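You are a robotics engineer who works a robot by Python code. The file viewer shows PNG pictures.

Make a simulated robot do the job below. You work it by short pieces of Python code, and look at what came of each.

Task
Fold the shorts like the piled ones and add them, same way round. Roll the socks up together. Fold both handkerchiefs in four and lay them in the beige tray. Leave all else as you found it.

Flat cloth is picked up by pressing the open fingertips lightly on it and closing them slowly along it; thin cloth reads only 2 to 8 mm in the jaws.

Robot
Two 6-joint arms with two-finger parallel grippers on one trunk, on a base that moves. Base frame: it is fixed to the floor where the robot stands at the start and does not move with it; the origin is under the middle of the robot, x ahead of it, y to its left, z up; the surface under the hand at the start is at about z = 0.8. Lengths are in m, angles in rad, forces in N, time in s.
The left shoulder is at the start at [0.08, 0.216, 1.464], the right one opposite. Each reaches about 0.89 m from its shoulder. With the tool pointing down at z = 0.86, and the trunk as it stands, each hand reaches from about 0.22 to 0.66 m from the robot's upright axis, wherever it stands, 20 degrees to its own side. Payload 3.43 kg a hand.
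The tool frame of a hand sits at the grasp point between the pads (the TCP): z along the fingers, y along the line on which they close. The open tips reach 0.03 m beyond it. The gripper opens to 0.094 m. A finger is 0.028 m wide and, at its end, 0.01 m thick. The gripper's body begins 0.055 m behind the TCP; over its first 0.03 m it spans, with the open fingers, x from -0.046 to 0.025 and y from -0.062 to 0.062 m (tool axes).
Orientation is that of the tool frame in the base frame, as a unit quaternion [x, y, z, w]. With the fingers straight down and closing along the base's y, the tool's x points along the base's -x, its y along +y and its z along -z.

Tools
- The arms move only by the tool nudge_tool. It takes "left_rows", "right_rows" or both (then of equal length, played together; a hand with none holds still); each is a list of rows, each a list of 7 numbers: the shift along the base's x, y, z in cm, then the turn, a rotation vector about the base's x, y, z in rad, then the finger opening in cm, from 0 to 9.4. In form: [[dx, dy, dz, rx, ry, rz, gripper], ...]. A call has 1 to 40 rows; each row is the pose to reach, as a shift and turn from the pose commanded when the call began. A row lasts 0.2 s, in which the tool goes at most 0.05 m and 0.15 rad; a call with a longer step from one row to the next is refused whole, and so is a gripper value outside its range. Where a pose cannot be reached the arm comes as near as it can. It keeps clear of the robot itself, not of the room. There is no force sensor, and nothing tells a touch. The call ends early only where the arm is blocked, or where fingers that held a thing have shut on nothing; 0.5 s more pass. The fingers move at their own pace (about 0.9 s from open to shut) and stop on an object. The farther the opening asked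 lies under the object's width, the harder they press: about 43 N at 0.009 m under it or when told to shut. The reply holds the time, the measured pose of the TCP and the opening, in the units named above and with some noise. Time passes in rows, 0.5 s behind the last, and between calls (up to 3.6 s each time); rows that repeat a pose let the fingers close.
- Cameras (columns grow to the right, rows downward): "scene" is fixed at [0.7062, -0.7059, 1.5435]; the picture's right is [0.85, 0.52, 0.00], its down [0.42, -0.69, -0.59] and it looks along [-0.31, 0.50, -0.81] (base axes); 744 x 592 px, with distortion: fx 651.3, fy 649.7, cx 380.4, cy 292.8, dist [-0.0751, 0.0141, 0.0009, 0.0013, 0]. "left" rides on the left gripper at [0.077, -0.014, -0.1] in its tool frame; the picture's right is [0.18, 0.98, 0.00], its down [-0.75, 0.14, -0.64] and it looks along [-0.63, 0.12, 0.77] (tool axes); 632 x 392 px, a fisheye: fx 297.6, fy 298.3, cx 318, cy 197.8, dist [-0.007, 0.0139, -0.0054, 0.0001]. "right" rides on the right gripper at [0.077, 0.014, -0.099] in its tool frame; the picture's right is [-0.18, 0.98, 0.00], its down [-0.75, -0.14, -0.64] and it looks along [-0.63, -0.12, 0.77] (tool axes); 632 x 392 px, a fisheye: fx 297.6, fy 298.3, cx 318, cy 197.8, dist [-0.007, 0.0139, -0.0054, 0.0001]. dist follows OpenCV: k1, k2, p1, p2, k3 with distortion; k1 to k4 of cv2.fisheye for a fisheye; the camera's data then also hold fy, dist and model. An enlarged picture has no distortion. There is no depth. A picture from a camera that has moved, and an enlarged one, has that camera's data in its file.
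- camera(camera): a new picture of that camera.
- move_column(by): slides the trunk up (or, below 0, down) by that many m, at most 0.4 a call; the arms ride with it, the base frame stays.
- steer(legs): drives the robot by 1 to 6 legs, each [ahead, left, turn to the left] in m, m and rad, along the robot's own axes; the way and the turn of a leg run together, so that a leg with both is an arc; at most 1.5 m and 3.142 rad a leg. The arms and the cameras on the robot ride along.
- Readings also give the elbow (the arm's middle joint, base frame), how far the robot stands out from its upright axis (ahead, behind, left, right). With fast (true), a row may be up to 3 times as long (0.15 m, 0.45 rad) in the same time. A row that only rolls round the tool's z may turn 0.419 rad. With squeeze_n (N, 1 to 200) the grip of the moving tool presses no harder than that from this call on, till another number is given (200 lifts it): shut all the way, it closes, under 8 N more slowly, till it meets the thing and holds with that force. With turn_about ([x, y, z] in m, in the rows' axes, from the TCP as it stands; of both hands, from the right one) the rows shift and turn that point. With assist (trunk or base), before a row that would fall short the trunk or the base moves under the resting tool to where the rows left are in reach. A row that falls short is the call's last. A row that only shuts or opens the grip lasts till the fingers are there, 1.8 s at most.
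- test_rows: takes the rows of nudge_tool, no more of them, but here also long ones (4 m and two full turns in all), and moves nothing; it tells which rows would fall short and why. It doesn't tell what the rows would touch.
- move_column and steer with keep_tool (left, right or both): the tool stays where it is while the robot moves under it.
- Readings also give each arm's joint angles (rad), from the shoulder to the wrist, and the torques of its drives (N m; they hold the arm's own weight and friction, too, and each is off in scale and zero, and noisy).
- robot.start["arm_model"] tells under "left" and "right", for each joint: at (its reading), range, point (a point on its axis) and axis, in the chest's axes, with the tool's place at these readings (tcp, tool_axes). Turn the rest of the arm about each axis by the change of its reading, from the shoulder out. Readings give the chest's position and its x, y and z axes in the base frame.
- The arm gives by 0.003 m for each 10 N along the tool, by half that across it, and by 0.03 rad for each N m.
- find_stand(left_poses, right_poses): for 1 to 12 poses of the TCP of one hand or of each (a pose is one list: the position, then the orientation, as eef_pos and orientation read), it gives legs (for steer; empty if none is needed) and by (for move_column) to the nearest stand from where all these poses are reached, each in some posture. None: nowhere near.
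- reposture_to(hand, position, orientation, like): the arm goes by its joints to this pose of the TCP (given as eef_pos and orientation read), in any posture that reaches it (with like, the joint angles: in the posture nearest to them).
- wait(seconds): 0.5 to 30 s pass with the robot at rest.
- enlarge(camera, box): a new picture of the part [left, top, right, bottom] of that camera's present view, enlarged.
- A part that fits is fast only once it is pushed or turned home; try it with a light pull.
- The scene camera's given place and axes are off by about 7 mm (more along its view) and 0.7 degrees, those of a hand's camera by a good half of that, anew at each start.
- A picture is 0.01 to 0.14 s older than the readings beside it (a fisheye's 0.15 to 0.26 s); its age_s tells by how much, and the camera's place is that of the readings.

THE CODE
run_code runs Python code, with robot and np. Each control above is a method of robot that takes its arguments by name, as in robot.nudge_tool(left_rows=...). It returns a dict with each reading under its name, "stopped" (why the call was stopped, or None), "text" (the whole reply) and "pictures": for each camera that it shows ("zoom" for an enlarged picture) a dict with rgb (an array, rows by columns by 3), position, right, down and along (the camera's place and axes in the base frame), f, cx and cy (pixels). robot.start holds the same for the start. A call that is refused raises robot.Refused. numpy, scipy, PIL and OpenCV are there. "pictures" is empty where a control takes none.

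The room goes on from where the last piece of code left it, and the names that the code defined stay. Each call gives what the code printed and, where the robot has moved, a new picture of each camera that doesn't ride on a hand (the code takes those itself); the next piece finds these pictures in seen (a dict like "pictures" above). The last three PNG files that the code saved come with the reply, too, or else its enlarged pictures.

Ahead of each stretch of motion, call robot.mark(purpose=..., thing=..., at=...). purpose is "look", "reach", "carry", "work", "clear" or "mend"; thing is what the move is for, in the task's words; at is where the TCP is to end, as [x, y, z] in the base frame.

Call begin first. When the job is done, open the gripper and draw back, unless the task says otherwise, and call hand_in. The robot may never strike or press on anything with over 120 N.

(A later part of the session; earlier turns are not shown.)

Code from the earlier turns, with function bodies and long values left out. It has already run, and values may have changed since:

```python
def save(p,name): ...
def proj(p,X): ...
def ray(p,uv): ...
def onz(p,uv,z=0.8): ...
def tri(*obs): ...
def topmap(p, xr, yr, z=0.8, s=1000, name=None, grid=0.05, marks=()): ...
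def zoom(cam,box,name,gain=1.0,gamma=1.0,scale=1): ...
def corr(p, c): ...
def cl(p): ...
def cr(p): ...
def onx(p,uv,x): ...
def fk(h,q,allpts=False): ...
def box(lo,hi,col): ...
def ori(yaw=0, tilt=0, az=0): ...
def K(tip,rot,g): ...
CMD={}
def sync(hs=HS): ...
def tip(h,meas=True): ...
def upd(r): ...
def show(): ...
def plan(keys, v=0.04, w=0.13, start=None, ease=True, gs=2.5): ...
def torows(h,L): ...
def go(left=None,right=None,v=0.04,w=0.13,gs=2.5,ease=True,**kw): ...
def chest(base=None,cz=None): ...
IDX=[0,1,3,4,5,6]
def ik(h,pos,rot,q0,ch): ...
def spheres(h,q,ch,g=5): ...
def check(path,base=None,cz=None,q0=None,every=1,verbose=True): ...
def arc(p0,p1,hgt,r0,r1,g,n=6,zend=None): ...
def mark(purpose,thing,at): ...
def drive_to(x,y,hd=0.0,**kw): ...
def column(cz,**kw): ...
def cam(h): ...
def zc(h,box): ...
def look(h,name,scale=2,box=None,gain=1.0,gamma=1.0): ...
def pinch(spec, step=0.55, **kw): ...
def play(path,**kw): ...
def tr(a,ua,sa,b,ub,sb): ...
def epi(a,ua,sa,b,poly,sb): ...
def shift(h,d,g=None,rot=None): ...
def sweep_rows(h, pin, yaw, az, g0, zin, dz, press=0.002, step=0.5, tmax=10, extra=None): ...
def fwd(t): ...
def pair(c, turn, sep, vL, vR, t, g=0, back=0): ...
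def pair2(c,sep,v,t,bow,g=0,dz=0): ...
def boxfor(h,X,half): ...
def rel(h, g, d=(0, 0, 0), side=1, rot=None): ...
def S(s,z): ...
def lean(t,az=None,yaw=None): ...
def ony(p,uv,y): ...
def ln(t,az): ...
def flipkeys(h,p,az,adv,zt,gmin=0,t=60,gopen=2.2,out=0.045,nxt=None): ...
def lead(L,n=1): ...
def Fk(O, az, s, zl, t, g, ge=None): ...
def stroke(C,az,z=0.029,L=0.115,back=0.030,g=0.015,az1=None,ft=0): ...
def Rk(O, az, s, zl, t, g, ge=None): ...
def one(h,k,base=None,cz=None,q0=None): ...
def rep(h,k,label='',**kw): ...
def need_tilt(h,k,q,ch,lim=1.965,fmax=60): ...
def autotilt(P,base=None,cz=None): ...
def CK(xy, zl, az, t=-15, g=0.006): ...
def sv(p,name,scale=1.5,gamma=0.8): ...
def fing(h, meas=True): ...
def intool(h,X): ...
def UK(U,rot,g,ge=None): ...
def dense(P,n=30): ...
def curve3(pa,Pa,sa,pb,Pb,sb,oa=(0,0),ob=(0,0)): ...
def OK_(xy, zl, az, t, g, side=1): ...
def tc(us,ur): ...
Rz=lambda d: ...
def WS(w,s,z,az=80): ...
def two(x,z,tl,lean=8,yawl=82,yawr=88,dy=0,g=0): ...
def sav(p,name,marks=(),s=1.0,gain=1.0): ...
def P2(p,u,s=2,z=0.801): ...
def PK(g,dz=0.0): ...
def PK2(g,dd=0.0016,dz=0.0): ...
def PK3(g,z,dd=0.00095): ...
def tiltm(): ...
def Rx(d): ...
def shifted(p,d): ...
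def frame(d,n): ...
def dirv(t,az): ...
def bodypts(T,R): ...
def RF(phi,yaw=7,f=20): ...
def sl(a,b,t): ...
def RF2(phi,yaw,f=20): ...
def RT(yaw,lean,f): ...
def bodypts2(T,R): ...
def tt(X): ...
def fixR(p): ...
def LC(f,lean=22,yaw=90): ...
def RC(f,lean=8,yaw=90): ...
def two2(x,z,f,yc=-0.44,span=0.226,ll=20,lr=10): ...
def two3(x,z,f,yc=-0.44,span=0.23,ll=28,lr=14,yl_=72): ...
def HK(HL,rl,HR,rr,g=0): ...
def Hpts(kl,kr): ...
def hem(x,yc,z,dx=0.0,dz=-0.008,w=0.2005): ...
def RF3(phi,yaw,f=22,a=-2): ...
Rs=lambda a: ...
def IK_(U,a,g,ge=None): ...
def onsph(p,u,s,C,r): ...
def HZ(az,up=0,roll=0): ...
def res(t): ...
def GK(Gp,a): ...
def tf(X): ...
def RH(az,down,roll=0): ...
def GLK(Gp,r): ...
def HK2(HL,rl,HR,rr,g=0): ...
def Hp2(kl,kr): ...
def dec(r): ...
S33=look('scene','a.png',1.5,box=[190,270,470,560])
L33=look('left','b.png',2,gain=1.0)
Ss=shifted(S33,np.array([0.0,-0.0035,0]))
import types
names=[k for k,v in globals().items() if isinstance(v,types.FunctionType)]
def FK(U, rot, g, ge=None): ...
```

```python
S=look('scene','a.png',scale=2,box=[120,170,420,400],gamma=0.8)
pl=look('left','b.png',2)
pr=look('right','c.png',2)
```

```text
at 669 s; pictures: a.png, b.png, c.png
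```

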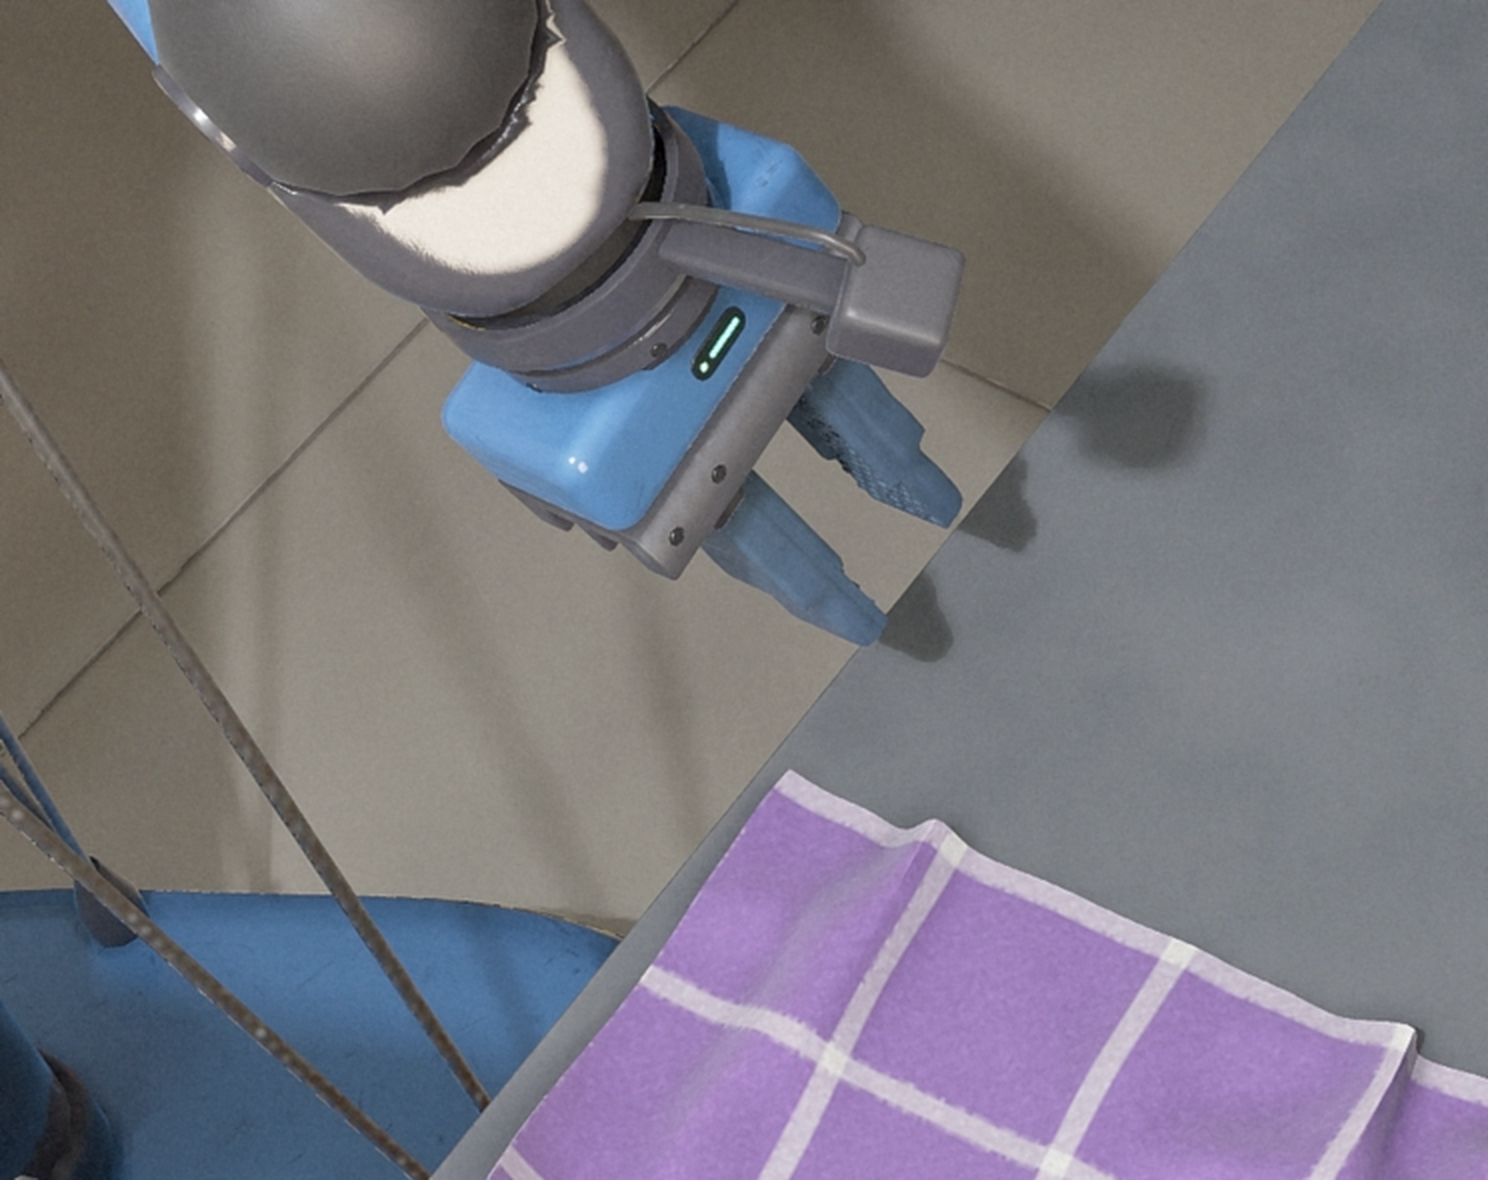

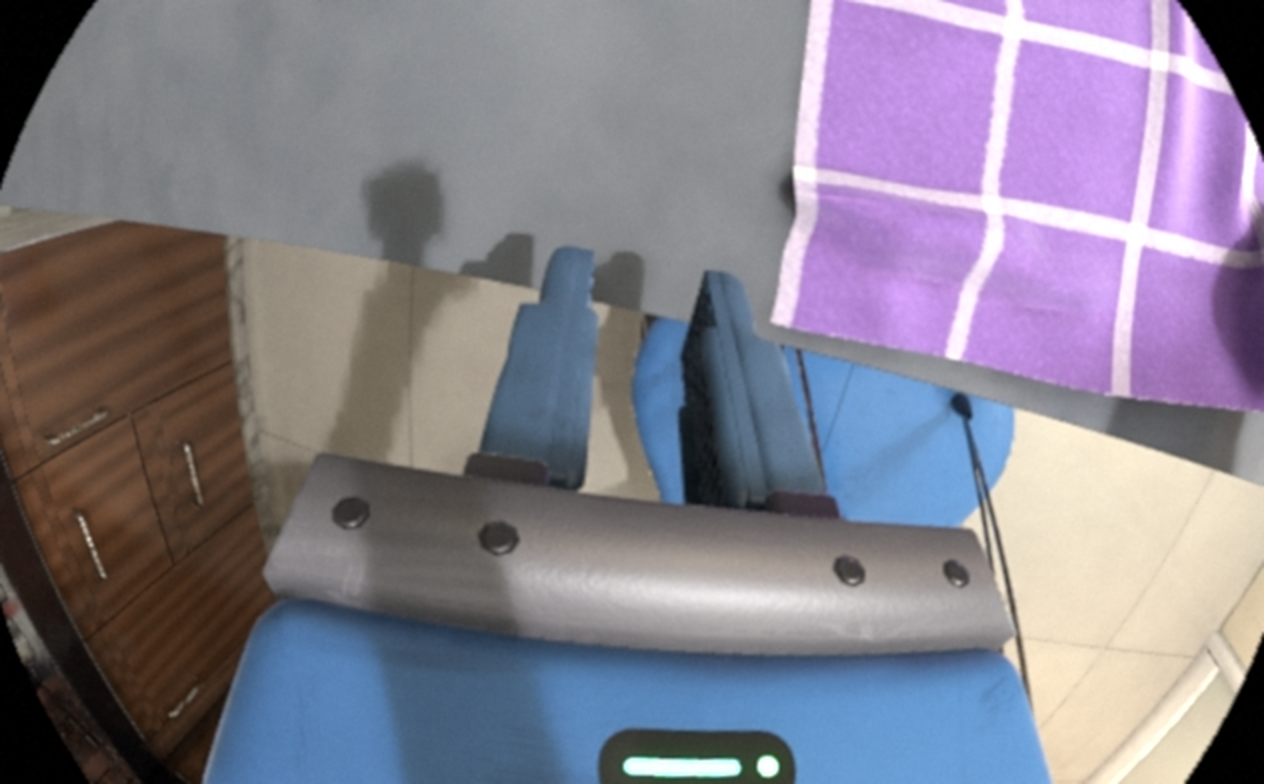

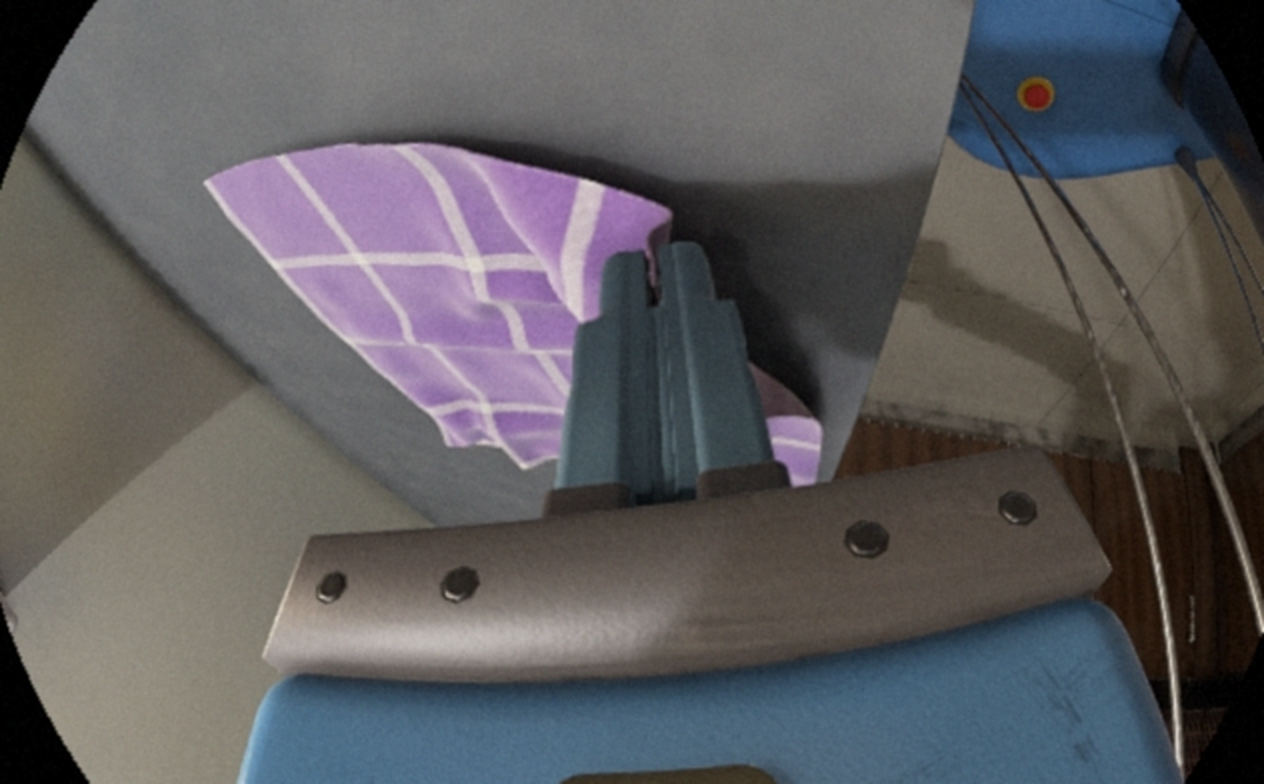

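```python
S0_=look('scene','a.png',scale=2,gamma=0.85)
S=look('scene','b.png',scale=2,box=[170,290,520,570],gamma=0.8)
print(S['rgb'].shape)
for nm in ['Rx','Rz','CAL','IDX','LIM']:
    print(nm, globals().get(nm))
print(robot.start['arm_model']['left'])
```

```text
(590, 744, 3)
Rx <function Rx at 0x7f4e769d6b60>
Rz <function <lambda> at 0x7f4e769ec220>
CAL {'scene': array([ 0.0012, -0.0003, -0.0035, -0.0148,  0.0118,  0.0074]), 'left': array([-0.0008,  0.0001,  0.0009,  0.0023, -0.0002, -0.0016]), 'right': array([ 0.0004, -0.0008, -0.0011, -0.0003,  0.0056, -0.0003])}
IDX [0, 1, 3, 4, 5, 6]
LIM None
{'at': [-0.28519, 0.08744, 0.0, 1.77622, 0.0, -1.86244, 0.28554], 'range': [[-1.8675, 1.8675], [-1.15192, 2.16421], [0.0, 0.0], [0.03491, 2.56563], [-2.86234, 2.86234], [-2.00713, 2.00713], [-3.00197, 3.00197]], 'point': [[0.0797, 0.2157, 0.1021], [0.0797, 0.2157, 0.0002], [0.0888, 0.213, -0.1081], [0.1455, 0.1964, -0.3576], [0.2491, 0.166, -0.3637], [0.4475, 0.1079, -0.3013], [0.4476, 0.1079, -0.3713]], 'axis': [[-0.0002, 0.0, 1.0], [-0.2813, -0.9596, 0.0], [0.0, 0.0, 0.0], [-0.2813, -0.9596, 0.0], [-0.9187, 0.2693, -0.2889], [-0.2813, -0.9596, -0.0001], [-0.0014, 0.0003, 1.0]], 'slides': [False, False, False, False, False, False, False], 'tcp': [0.4478, 0.1078, -0.5063], 'tool_axes': [[-1.0, -0.0005, -0.0014], [-0.0005, 1.0, -0.0003], [0.0014, -0.0003, -1.0]]}
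at 669 s; pictures: a.png, b.png
```

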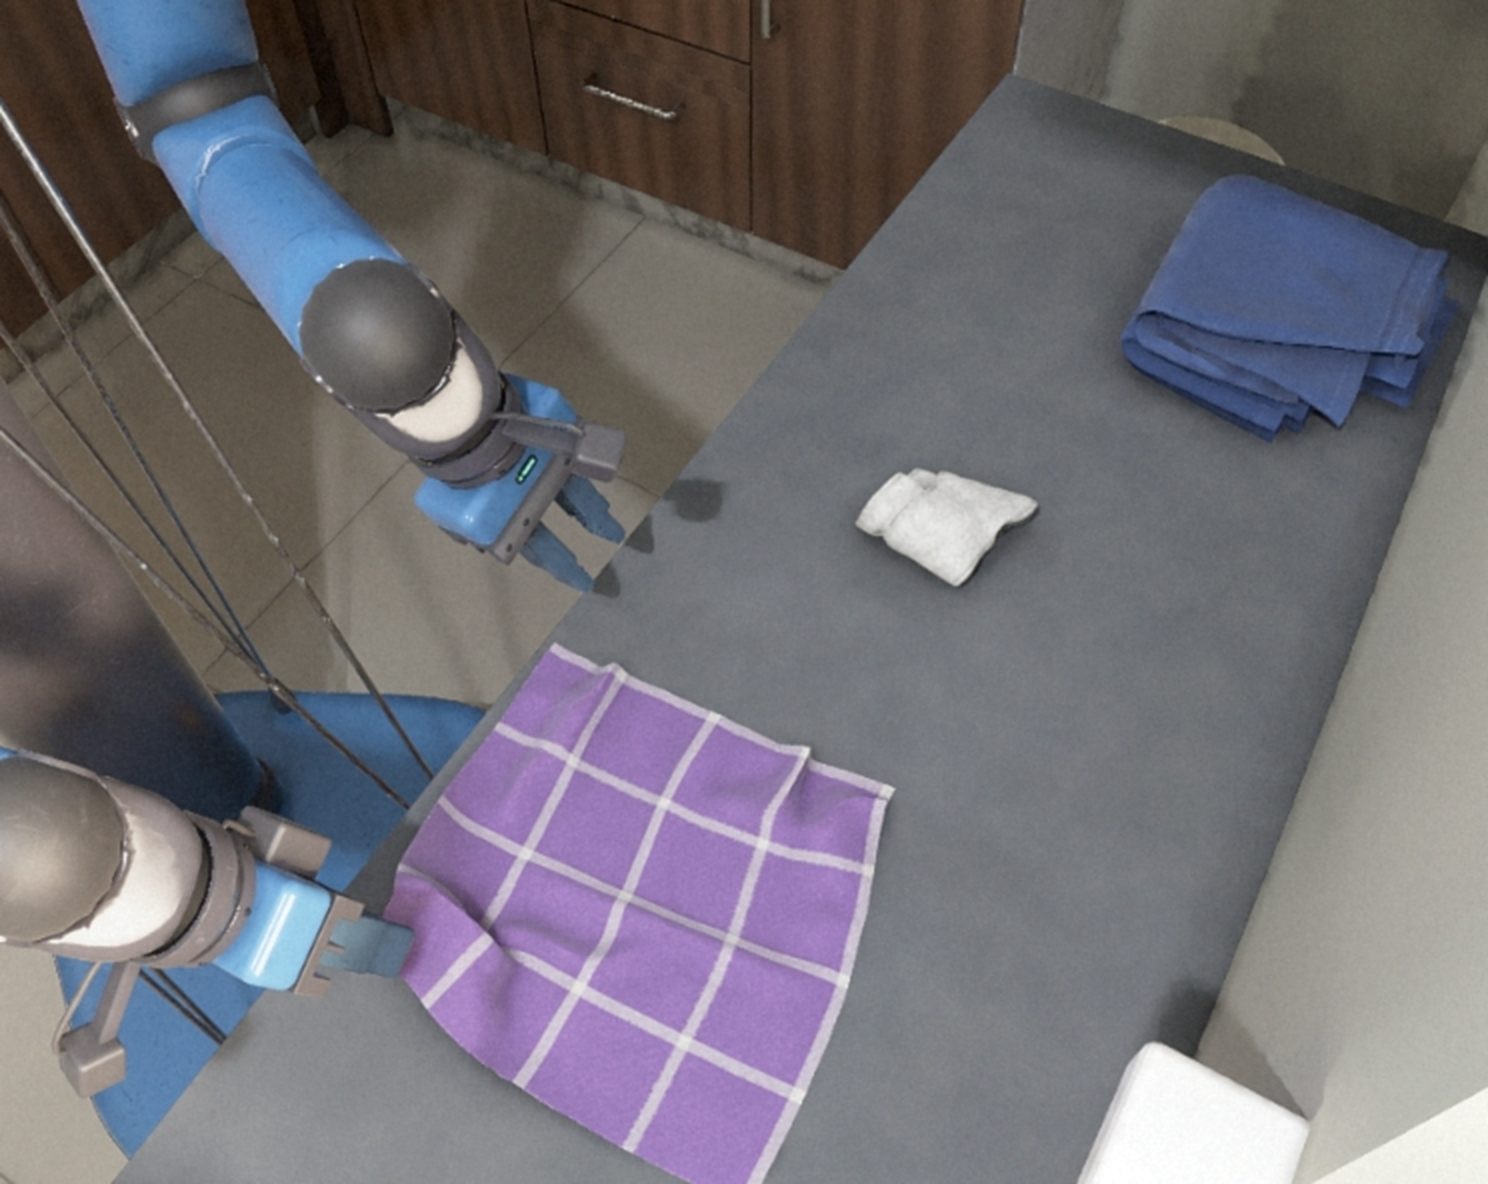

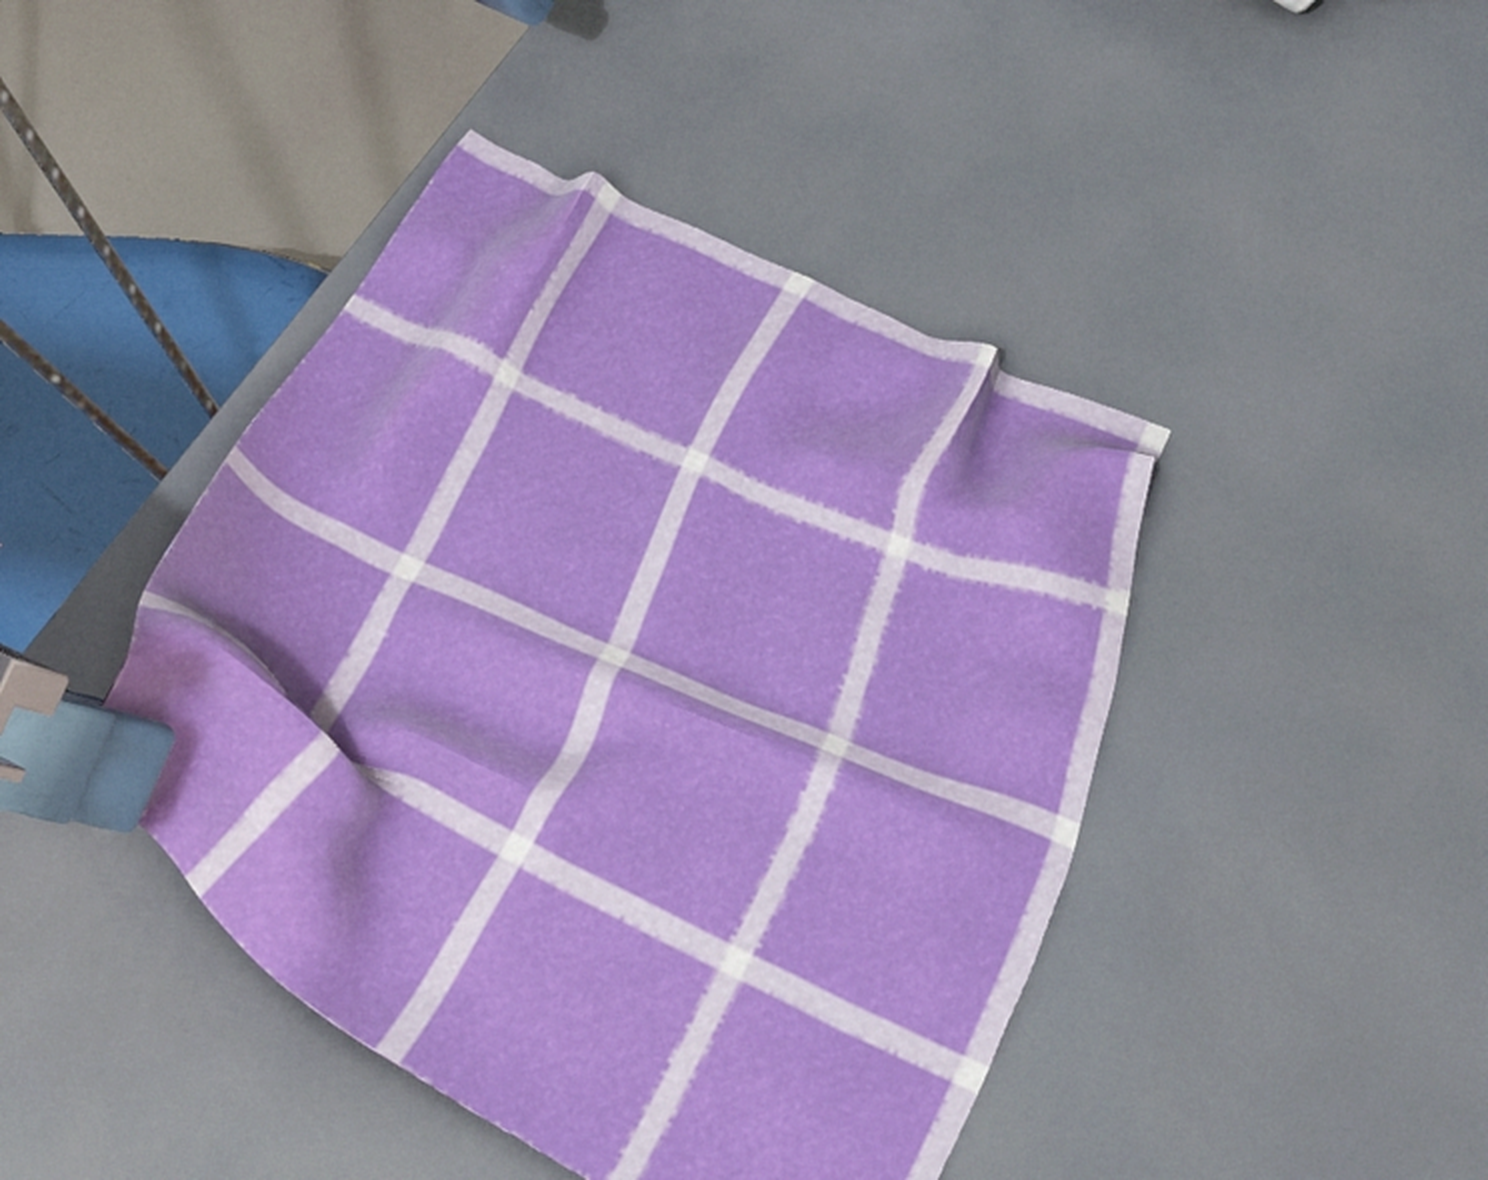

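```python
Ss=shifted(S,[0,-0.0035,0])
print('scene B',P2(Ss,(470,130)),'hem1',P2(Ss,(349,303)),'hem2',P2(Ss,(227,455)),'edge',P2(Ss,(528,30),z=0.8),P2(Ss,(330,270),z=0.8),P2(Ss,(165,477),z=0.8))
print('left B',P2(pl,(771,322)),'hem1',P2(pl,(955,358)),'hem2',P2(pl,(1122,394)),'edge',P2(pl,(650,314),z=0.8),P2(pl,(860,364),z=0.8),P2(pl,(1013,407),z=0.8),P2(pl,(410,265),z=0.8))
for f in (45,50,55,60):
    r=LC(f,0,-90)
    for U,g in(([0.369,-0.385,0.800],4.8),([0.342,-0.385,0.801],4.8),([0.342,-0.385,0.801],0)):
        q,e=one('left',FK(U,r,g),q0=[-0.4,-0.4,0,2.3,-0.3,-1.2,-1.2]); print(f,U,g,np.round(q,2),round(e,4))
```

```text
scene B [ 0.3455 -0.3701  0.801 ] hem1 [ 0.3512 -0.4424  0.801 ] hem2 [ 0.3518 -0.5035  0.801 ] edge [ 0.338  -0.3269  0.8   ] [ 0.3382 -0.4356  0.8   ] [ 0.3399 -0.5186  0.8   ]
left B [ 0.3491 -0.3703  0.801 ] hem1 [ 0.3542 -0.4403  0.801 ] hem2 [ 0.3609 -0.5189  0.801 ] edge [ 0.3412 -0.3268  0.8   ] [ 0.3421 -0.4061  0.8   ] [ 0.3422 -0.4716  0.8   ] [ 0.3405 -0.2233  0.8   ]
45 [0.369, -0.385, 0.8] 4.8 [-0.78 -0.62  0.    1.91 -0.75 -0.83 -0.39] 0.0
45 [0.342, -0.385, 0.801] 4.8 [-0.98 -0.67  0.    1.92 -0.82 -0.94 -0.19] 0.0
45 [0.342, -0.385, 0.801] 0 [-0.84 -0.66  0.    1.98 -0.75 -0.9  -0.36] 0.0
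50 [0.369, -0.385, 0.8] 4.8 [-0.86 -0.62  0.    1.85 -0.93 -0.82 -0.18] 0.0
50 [0.342, -0.385, 0.801] 4.8 [-1.09 -0.66  0.    1.87 -0.96 -0.99  0.  ] 0.0
50 [0.342, -0.385, 0.801] 0 [-0.95 -0.66  0.    1.93 -0.92 -0.92 -0.15] 0.0
55 [0.369, -0.385, 0.8] 4.8 [-0.94 -0.62  0.    1.78 -1.1  -0.85  0.02] 0.0
55 [0.342, -0.385, 0.801] 4.8 [-1.2  -0.65  0.    1.8  -1.08 -1.06  0.18] 0.0
55 [0.342, -0.385, 0.801] 0 [-1.06 -0.66  0.    1.87 -1.06 -0.97  0.04] 0.0
60 [0.369, -0.385, 0.8] 4.8 [-1.02 -0.6   0.    1.71 -1.24 -0.91  0.2 ] 0.0
60 [0.342, -0.385, 0.801] 4.8 [-1.31 -0.63  0.    1.72 -1.18 -1.14  0.32] 0.0
60 [0.342, -0.385, 0.801] 0 [-1.17 -0.65  0.    1.81 -1.18 -1.05  0.2 ] 0.0
at 669 s; pictures: none, as the robot has not moved
```

```python
for f in (45,48,52,56):
    r=LC(f,0,-90)
    keys=[FK([0.372,-0.372,0.850],LC(f-8,4,-112),4.2),FK([0.369,-0.385,0.815],r,4.8),FK([0.369,-0.385,0.800],r,4.8),FK([0.342,-0.385,0.800],r,4.8)]
    P=plan(dict(left=keys),0.03,0.14)
    print(f,len(P['left']),robot.test_rows(left_rows=torows('left',P['left']))['text'][:400])
check(P,every=2)
```

```text
45 16 every row is in reach
48 16 every row is in reach
52 16 left hand would fall short: row 16 (row 16: the arm would meet the robot's body; short by 0.004 m and 0.0 rad; no clear posture reaches the last pose from here; it does with the base -0.071 m ahead and 0.071 to the left; it does with the tool turned by [0.0, 0.262, 0.0] rad about the base axes; with assist the robot looks for a place from which the rows are in reach)
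56 17 left hand would fall short: row 17 (row 17: the arm would meet the robot's body; short by 0.012 m and 0.0 rad; no clear posture reaches the last pose from here; it does with the base -0.071 m ahead and 0.071 to the left; it does with the tool turned by [0.0, 0.262, 0.0] rad about the base axes; with assist the robot looks for a place from which the rows are in reach)
 0 | l [-0.41 -0.41  2.22 -0.34 -1.64 -2.76] e0.000 wall0.388 sill0.37 tab0.127 | gap 0.164
 2 | l [-0.37 -0.48  2.25 -0.29 -1.48 -2.55] e0.000 wall0.407 sill0.40 tab0.130 | gap 0.171
 4 | l [-0.37 -0.55  2.26 -0.27 -1.31 -2.31] e0.000 wall0.431 sill0.43 tab0.126 | gap 0.177
 6 | l [-0.40 -0.62  2.24 -0.31 -1.12 -2.00] e0.000 wall0.436 sill0.44 tab0.125 | gap 0.180
 8 | l [-0.50 -0.66  2.19 -0.44 -0.97 -1.59] e0.000 wall0.435 sill0.44 tab0.117 | gap 0.182
10 | l [-0.67 -0.68  2.11 -0.68 -0.92 -1.06] e0.000 wall0.435 sill0.44 tab9.000 | gap 0.183
12 | l [-0.82 -0.67  2.01 -0.87 -0.90 -0.55] e0.000 wall0.437 sill0.45 tab9.000 | gap 0.186
14 | l [-0.96 -0.63  1.84 -1.09 -0.88  0.00] e0.000 wall0.439 sill0.46 tab9.000 | gap 0.188
16 | l [-1.23 -0.64  1.78 -1.10 -1.07  0.21] e0.000 wall0.466 sill0.49 tab9.000 | gap 0.201
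at 669 s; pictures: scene
```

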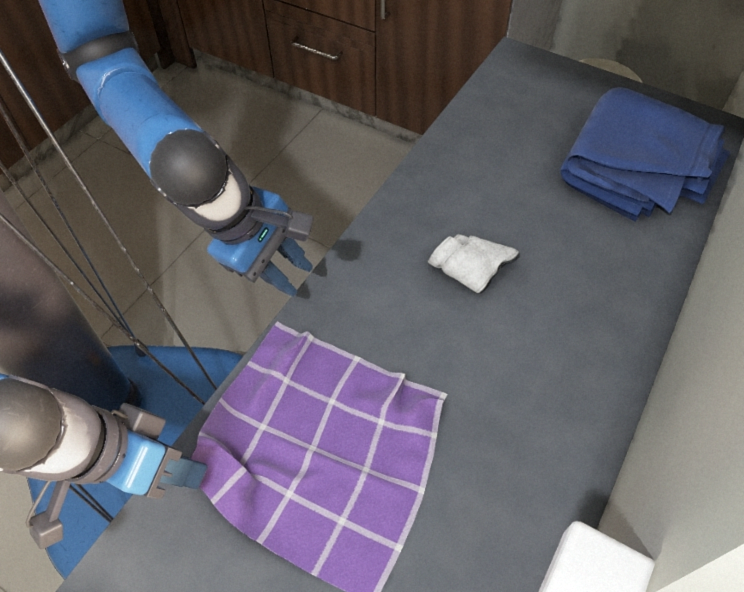

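```python
def fingerclear(P,h):
    out=[]
    for p,r,g in P[h]:
        M=r.as_matrix(); best=9
        for sg in(1,-1):
            for x in(-0.014,0.014):
                for y,z in((0,0.03),(0.010,0.03),(0.014,0.0),(0.02,-0.02)):
                    X=p+M@np.array([x,sg*(g/200+y),z])
                    dx=0.342-X[0]; dz=X[2]-0.8
                    d=np.hypot(max(dx,0),max(dz,0)) if (dx>0 or dz>0) else max(dx,dz)
                    best=min(best,d)
        out.append(round(best*1000,1))
    return out
rB=LC(48,0,-90)
keys=[FK([0.370,-0.372,0.856],LC(40,4,-115),4.2),FK([0.369,-0.3845,0.812],rB,5.0)]
P=plan(dict(left=keys),0.03,0.14)
print(fingerclear(P,'left'))
if min(fingerclear(P,'left'))>4:
    mark('reach','purple handkerchief',P['left'][-1][0])
    play(P); show()
    pl=look('left','b.png',2)
    S=look('scene','a.png',scale=2,box=[170,260,420,460],gamma=0.8)
```

```text
[np.float64(55.5), np.float64(56.0), np.float64(56.5), np.float64(56.9), np.float64(53.3), np.float64(49.2), np.float64(44.8), np.float64(40.2), np.float64(35.5), np.float64(30.6), np.float64(25.6), np.float64(18.0), np.float64(7.1), np.float64(5.4), np.float64(6.5)]
left tip [ 0.3517 -0.3847  0.793 ] err mm [-0.6 -0.2 -0.4] rot 0.009 open 0.0488 q [-0.812, -0.648, 0.0, 1.92, -0.834, -0.819, -0.298] tau [-1.18, -2.66, 1.1, 8.29, -0.76, 0.34, 0.15]
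right tip [ 0.4108 -0.6005  0.8447] err mm [-0.8 -0.8 -0.6] rot 0.004 open 0.0018 q [-0.246, -0.297, 0.0, 2.051, 0.274, -1.381, -1.433] tau [0.24, 2.52, -0.07, 5.0, 0.31, 0.74, -0.11]
t 672.6 base [0.0233, -0.5191, -0.014] chest [0.024, -0.5212, 1.3905]
at 673 s; pictures: scene, b.png, a.png
```

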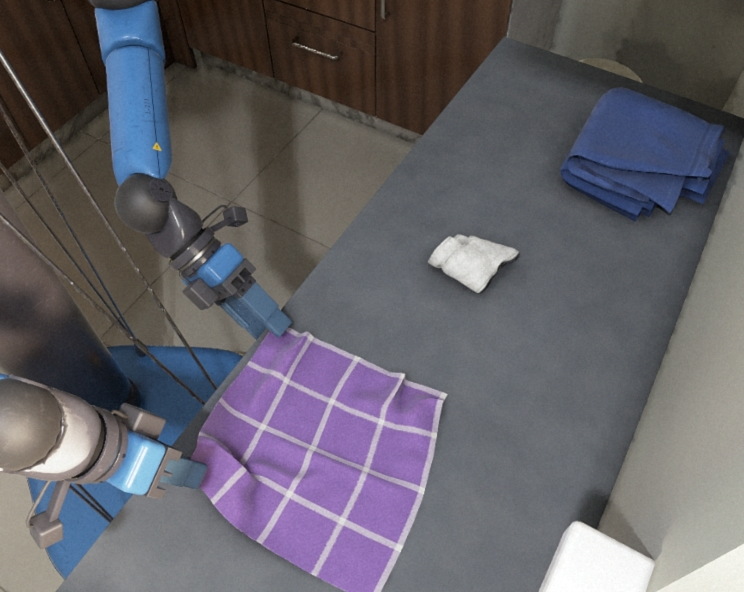

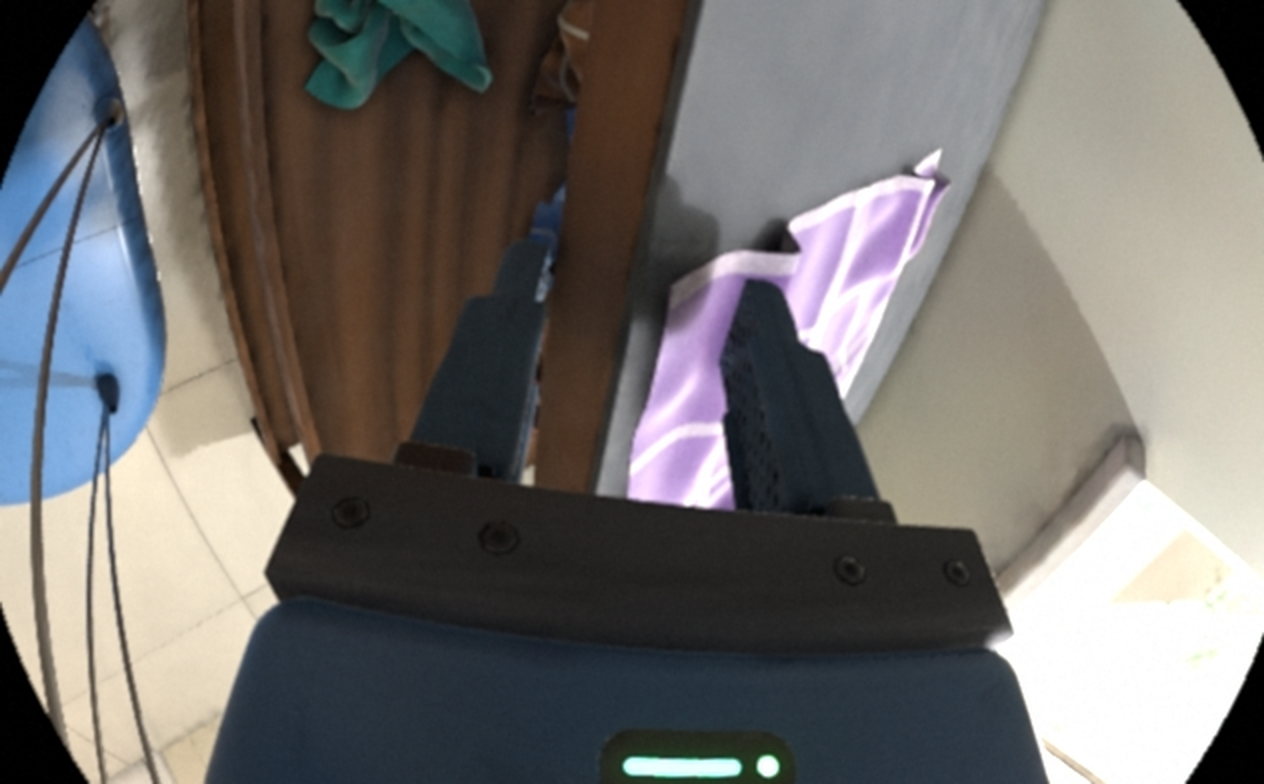

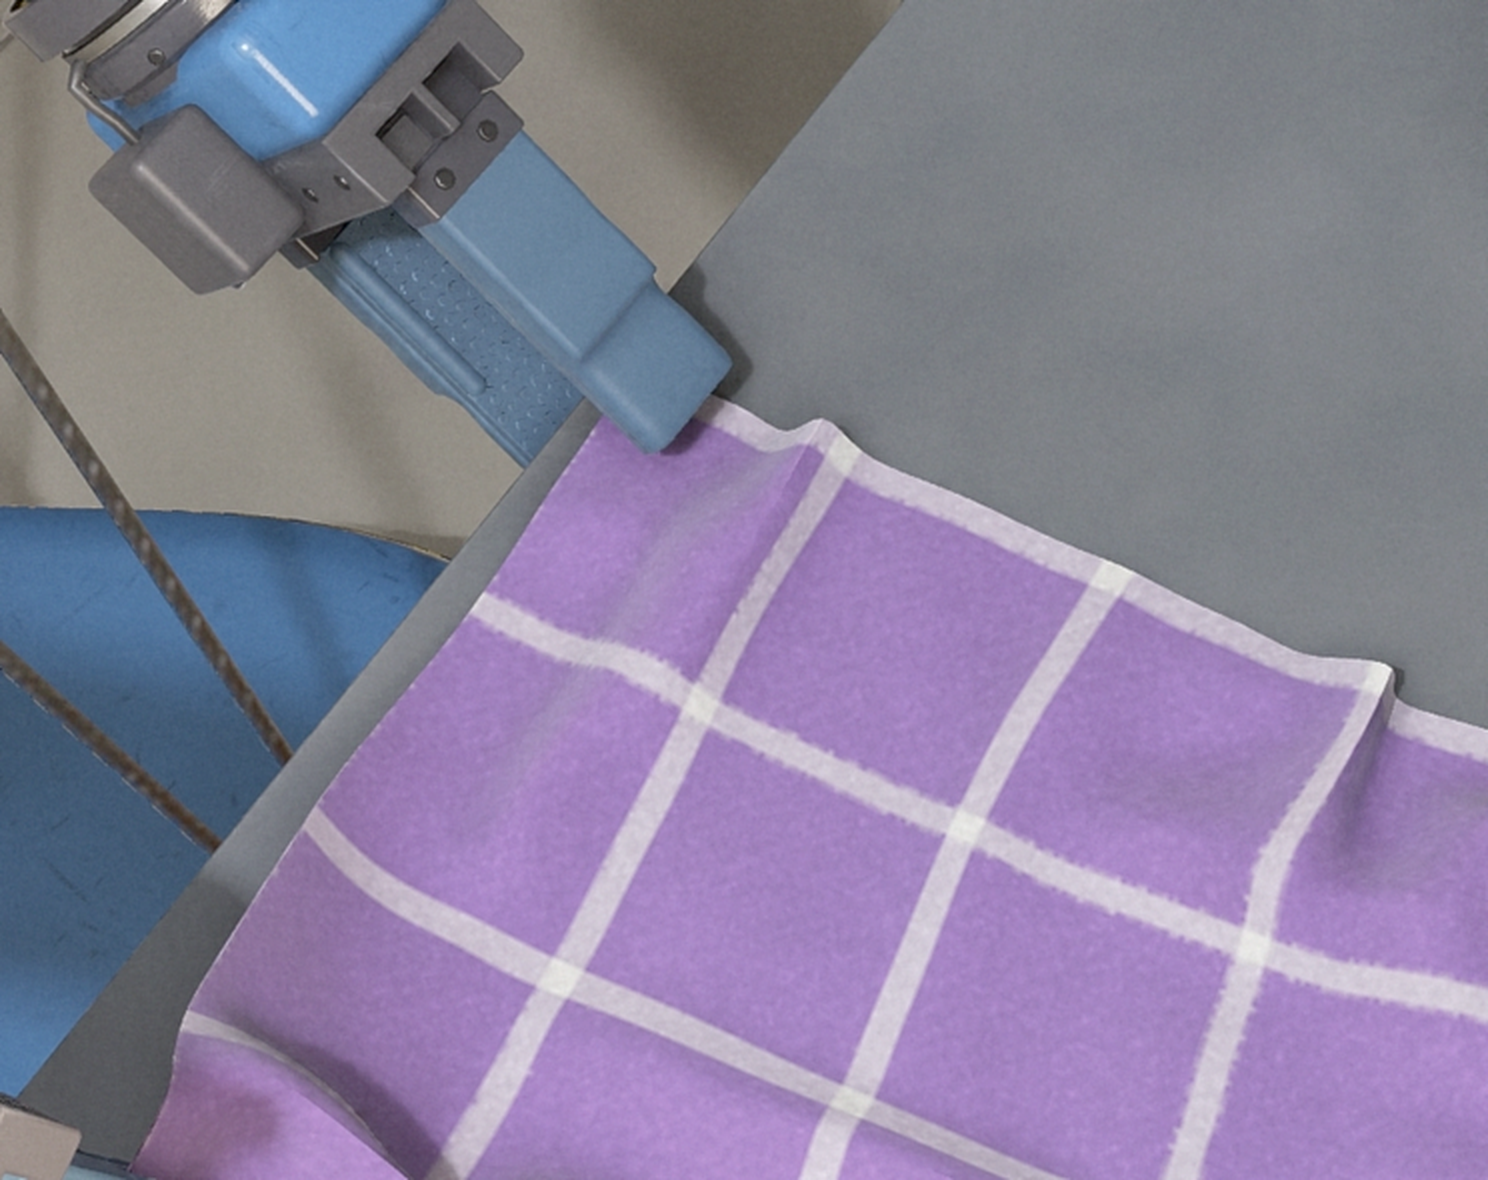

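```python
rR=CMD['right'][1]; tR=tip('right',False)
mark('reach','purple handkerchief',FK([0.344,-0.3845,0.7997],rB,5.0)[0])
go(left=[FK([0.3705,-0.3845,0.7997],rB,5.0)],v=0.006)
show()
go(left=[FK([0.345,-0.3845,0.7997],rB,5.0)],right=[K(tR+[-0.025,0,0],rR,0)],v=0.007)
show()
pl=look('left','b.png',2,box=[220,60,460,260])
S=look('scene','a.png',scale=2,box=[170,260,420,460],gamma=0.8)
```

```text
left tip [ 0.3535 -0.3858  0.7832] err mm [-0.3 -1.3  2. ] rot 0.010 open 0.0492 q [-0.81, -0.63, 0.0, 1.876, -0.859, -0.796, -0.269] tau [-0.76, -4.07, 1.04, 6.09, 0.05, 0.27, 0.05]
right tip [ 0.4105 -0.6006  0.8449] err mm [-1.1 -0.9 -0.4] rot 0.005 open 0.0018 q [-0.246, -0.297, 0.0, 2.051, 0.274, -1.381, -1.433] tau [0.22, 2.66, -0.1, 4.79, 0.34, 0.8, -0.16]
t 673.5 base [0.0232, -0.519, -0.014] chest [0.0235, -0.5214, 1.3906]
left tip [ 0.3293 -0.3857  0.7831] err mm [ 1.  -1.2  2. ] rot 0.012 open 0.0492 q [-1.011, -0.668, 0.0, 1.888, -0.915, -0.927, -0.086] tau [-0.79, -6.24, 1.08, 6.05, 0.25, -0.08, 0.09]
right tip [ 0.3862 -0.6006  0.8451] err mm [-0.4 -1.  -0.2] rot 0.002 open 0.0018 q [-0.271, -0.365, 0.0, 2.103, 0.265, -1.36, -1.414] tau [0.45, 1.96, -0.14, 5.27, 0.33, 0.57, -0.14]
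t 674.9 base [0.0232, -0.5191, -0.014] chest [0.024, -0.5214, 1.3905]
at 675 s; pictures: scene, b.png, a.png
```

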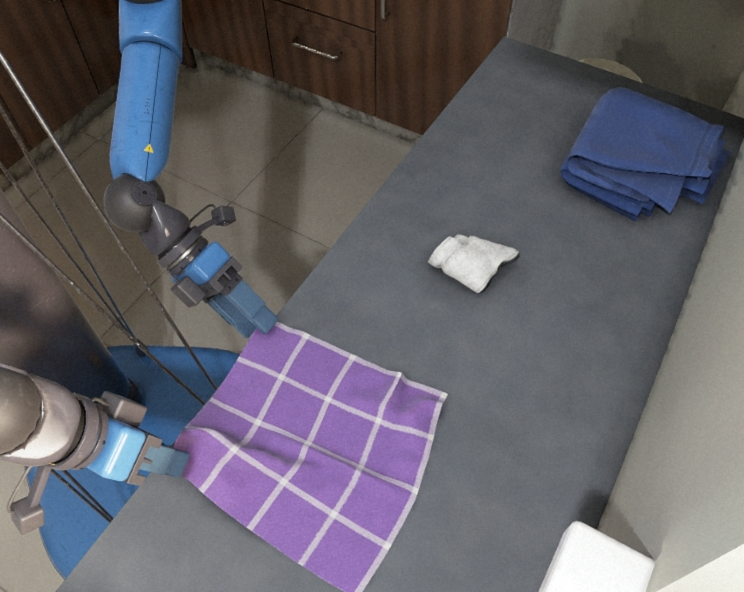

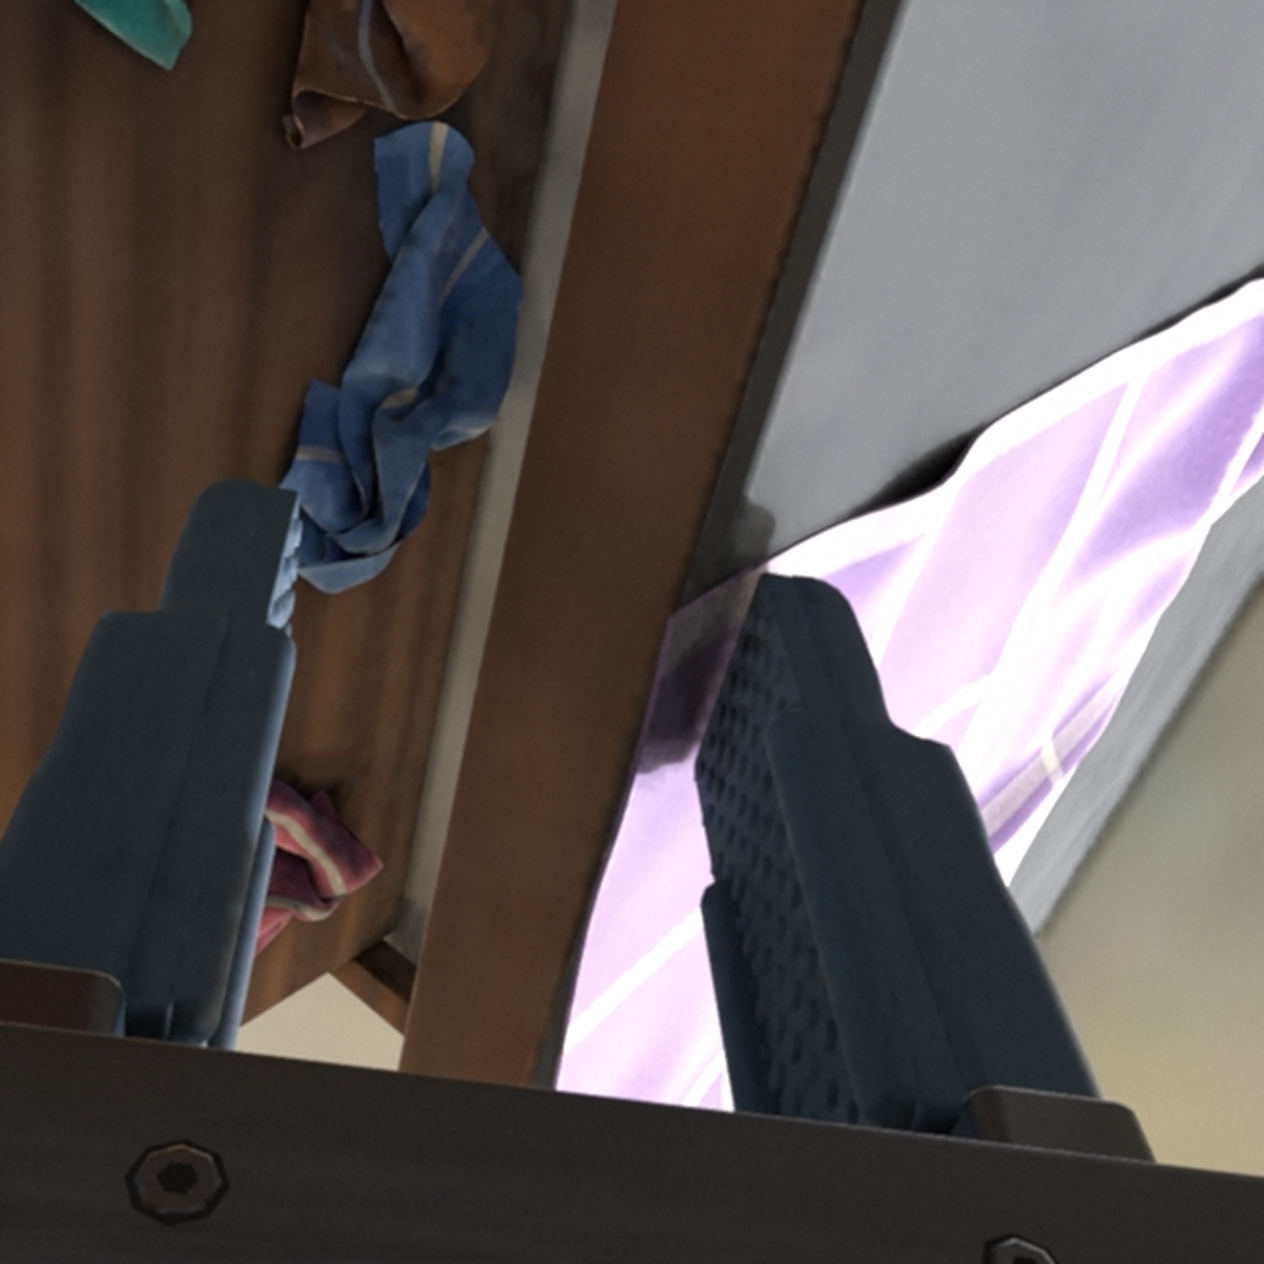

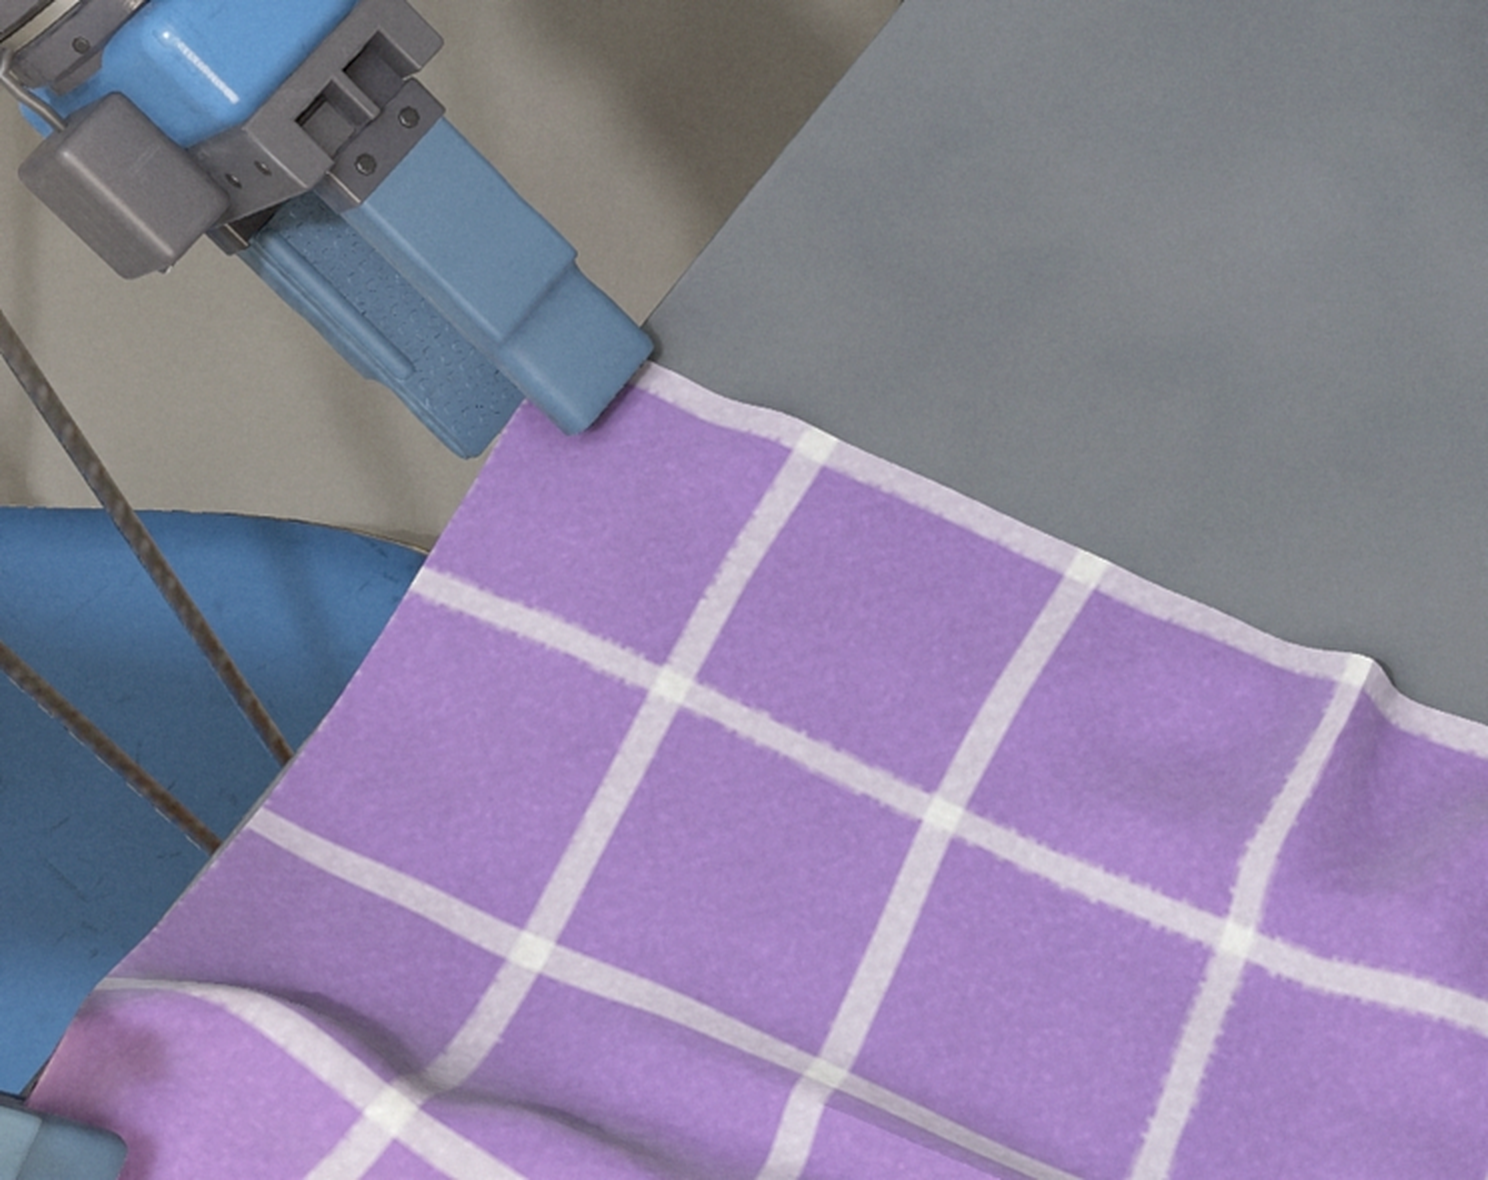

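```python
D=ray(pl,np.array((667,615))/2); t=(-0.3705-pl['position'][1])/D[1]; print('corner',pl['position']+t*D)
L=[]
for U,g in (([0.3430,-0.3845,0.7998],4.2),([0.3420,-0.3845,0.8000],3.3),([0.3415,-0.3845,0.8005],2.4),([0.3412,-0.3845,0.8015],1.6),([0.341,-0.3845,0.8025],0.9),([0.341,-0.3845,0.8035],0.0),([0.3405,-0.3845,0.8055],0.0)):
    L.append(FK(U,rB,g,min(5.0,g+0.25) if g>0 else 0.2))
play(dict(left=L)); show()
pl=look('left','b.png',2,box=[220,60,460,260],gamma=0.7)
S=look('scene','a.png',scale=2,box=[170,260,420,460],gamma=0.8)
```

```text
corner [ 0.3263 -0.3705  0.8016]
left tip [ 0.3399 -0.3849  0.8047] err mm [ 0.1 -0.4 -0. ] rot 0.004 open 0.0018 q [-0.915, -0.675, 0.0, 1.97, -0.846, -0.915, -0.236] tau [-0.86, -4.15, 1.06, 7.79, -0.82, 0.26, 0.14]
right tip [ 0.3864 -0.6004  0.8452] err mm [-0.2 -0.7 -0.1] rot 0.004 open 0.0018 q [-0.271, -0.363, 0.0, 2.103, 0.265, -1.36, -1.414] tau [0.06, 1.49, -0.17, 5.11, 0.25, 0.7, -0.09]
t 676.8 base [0.0233, -0.519, -0.014] chest [0.0241, -0.5209, 1.3905]
at 677 s; pictures: scene, b.png, a.png
```

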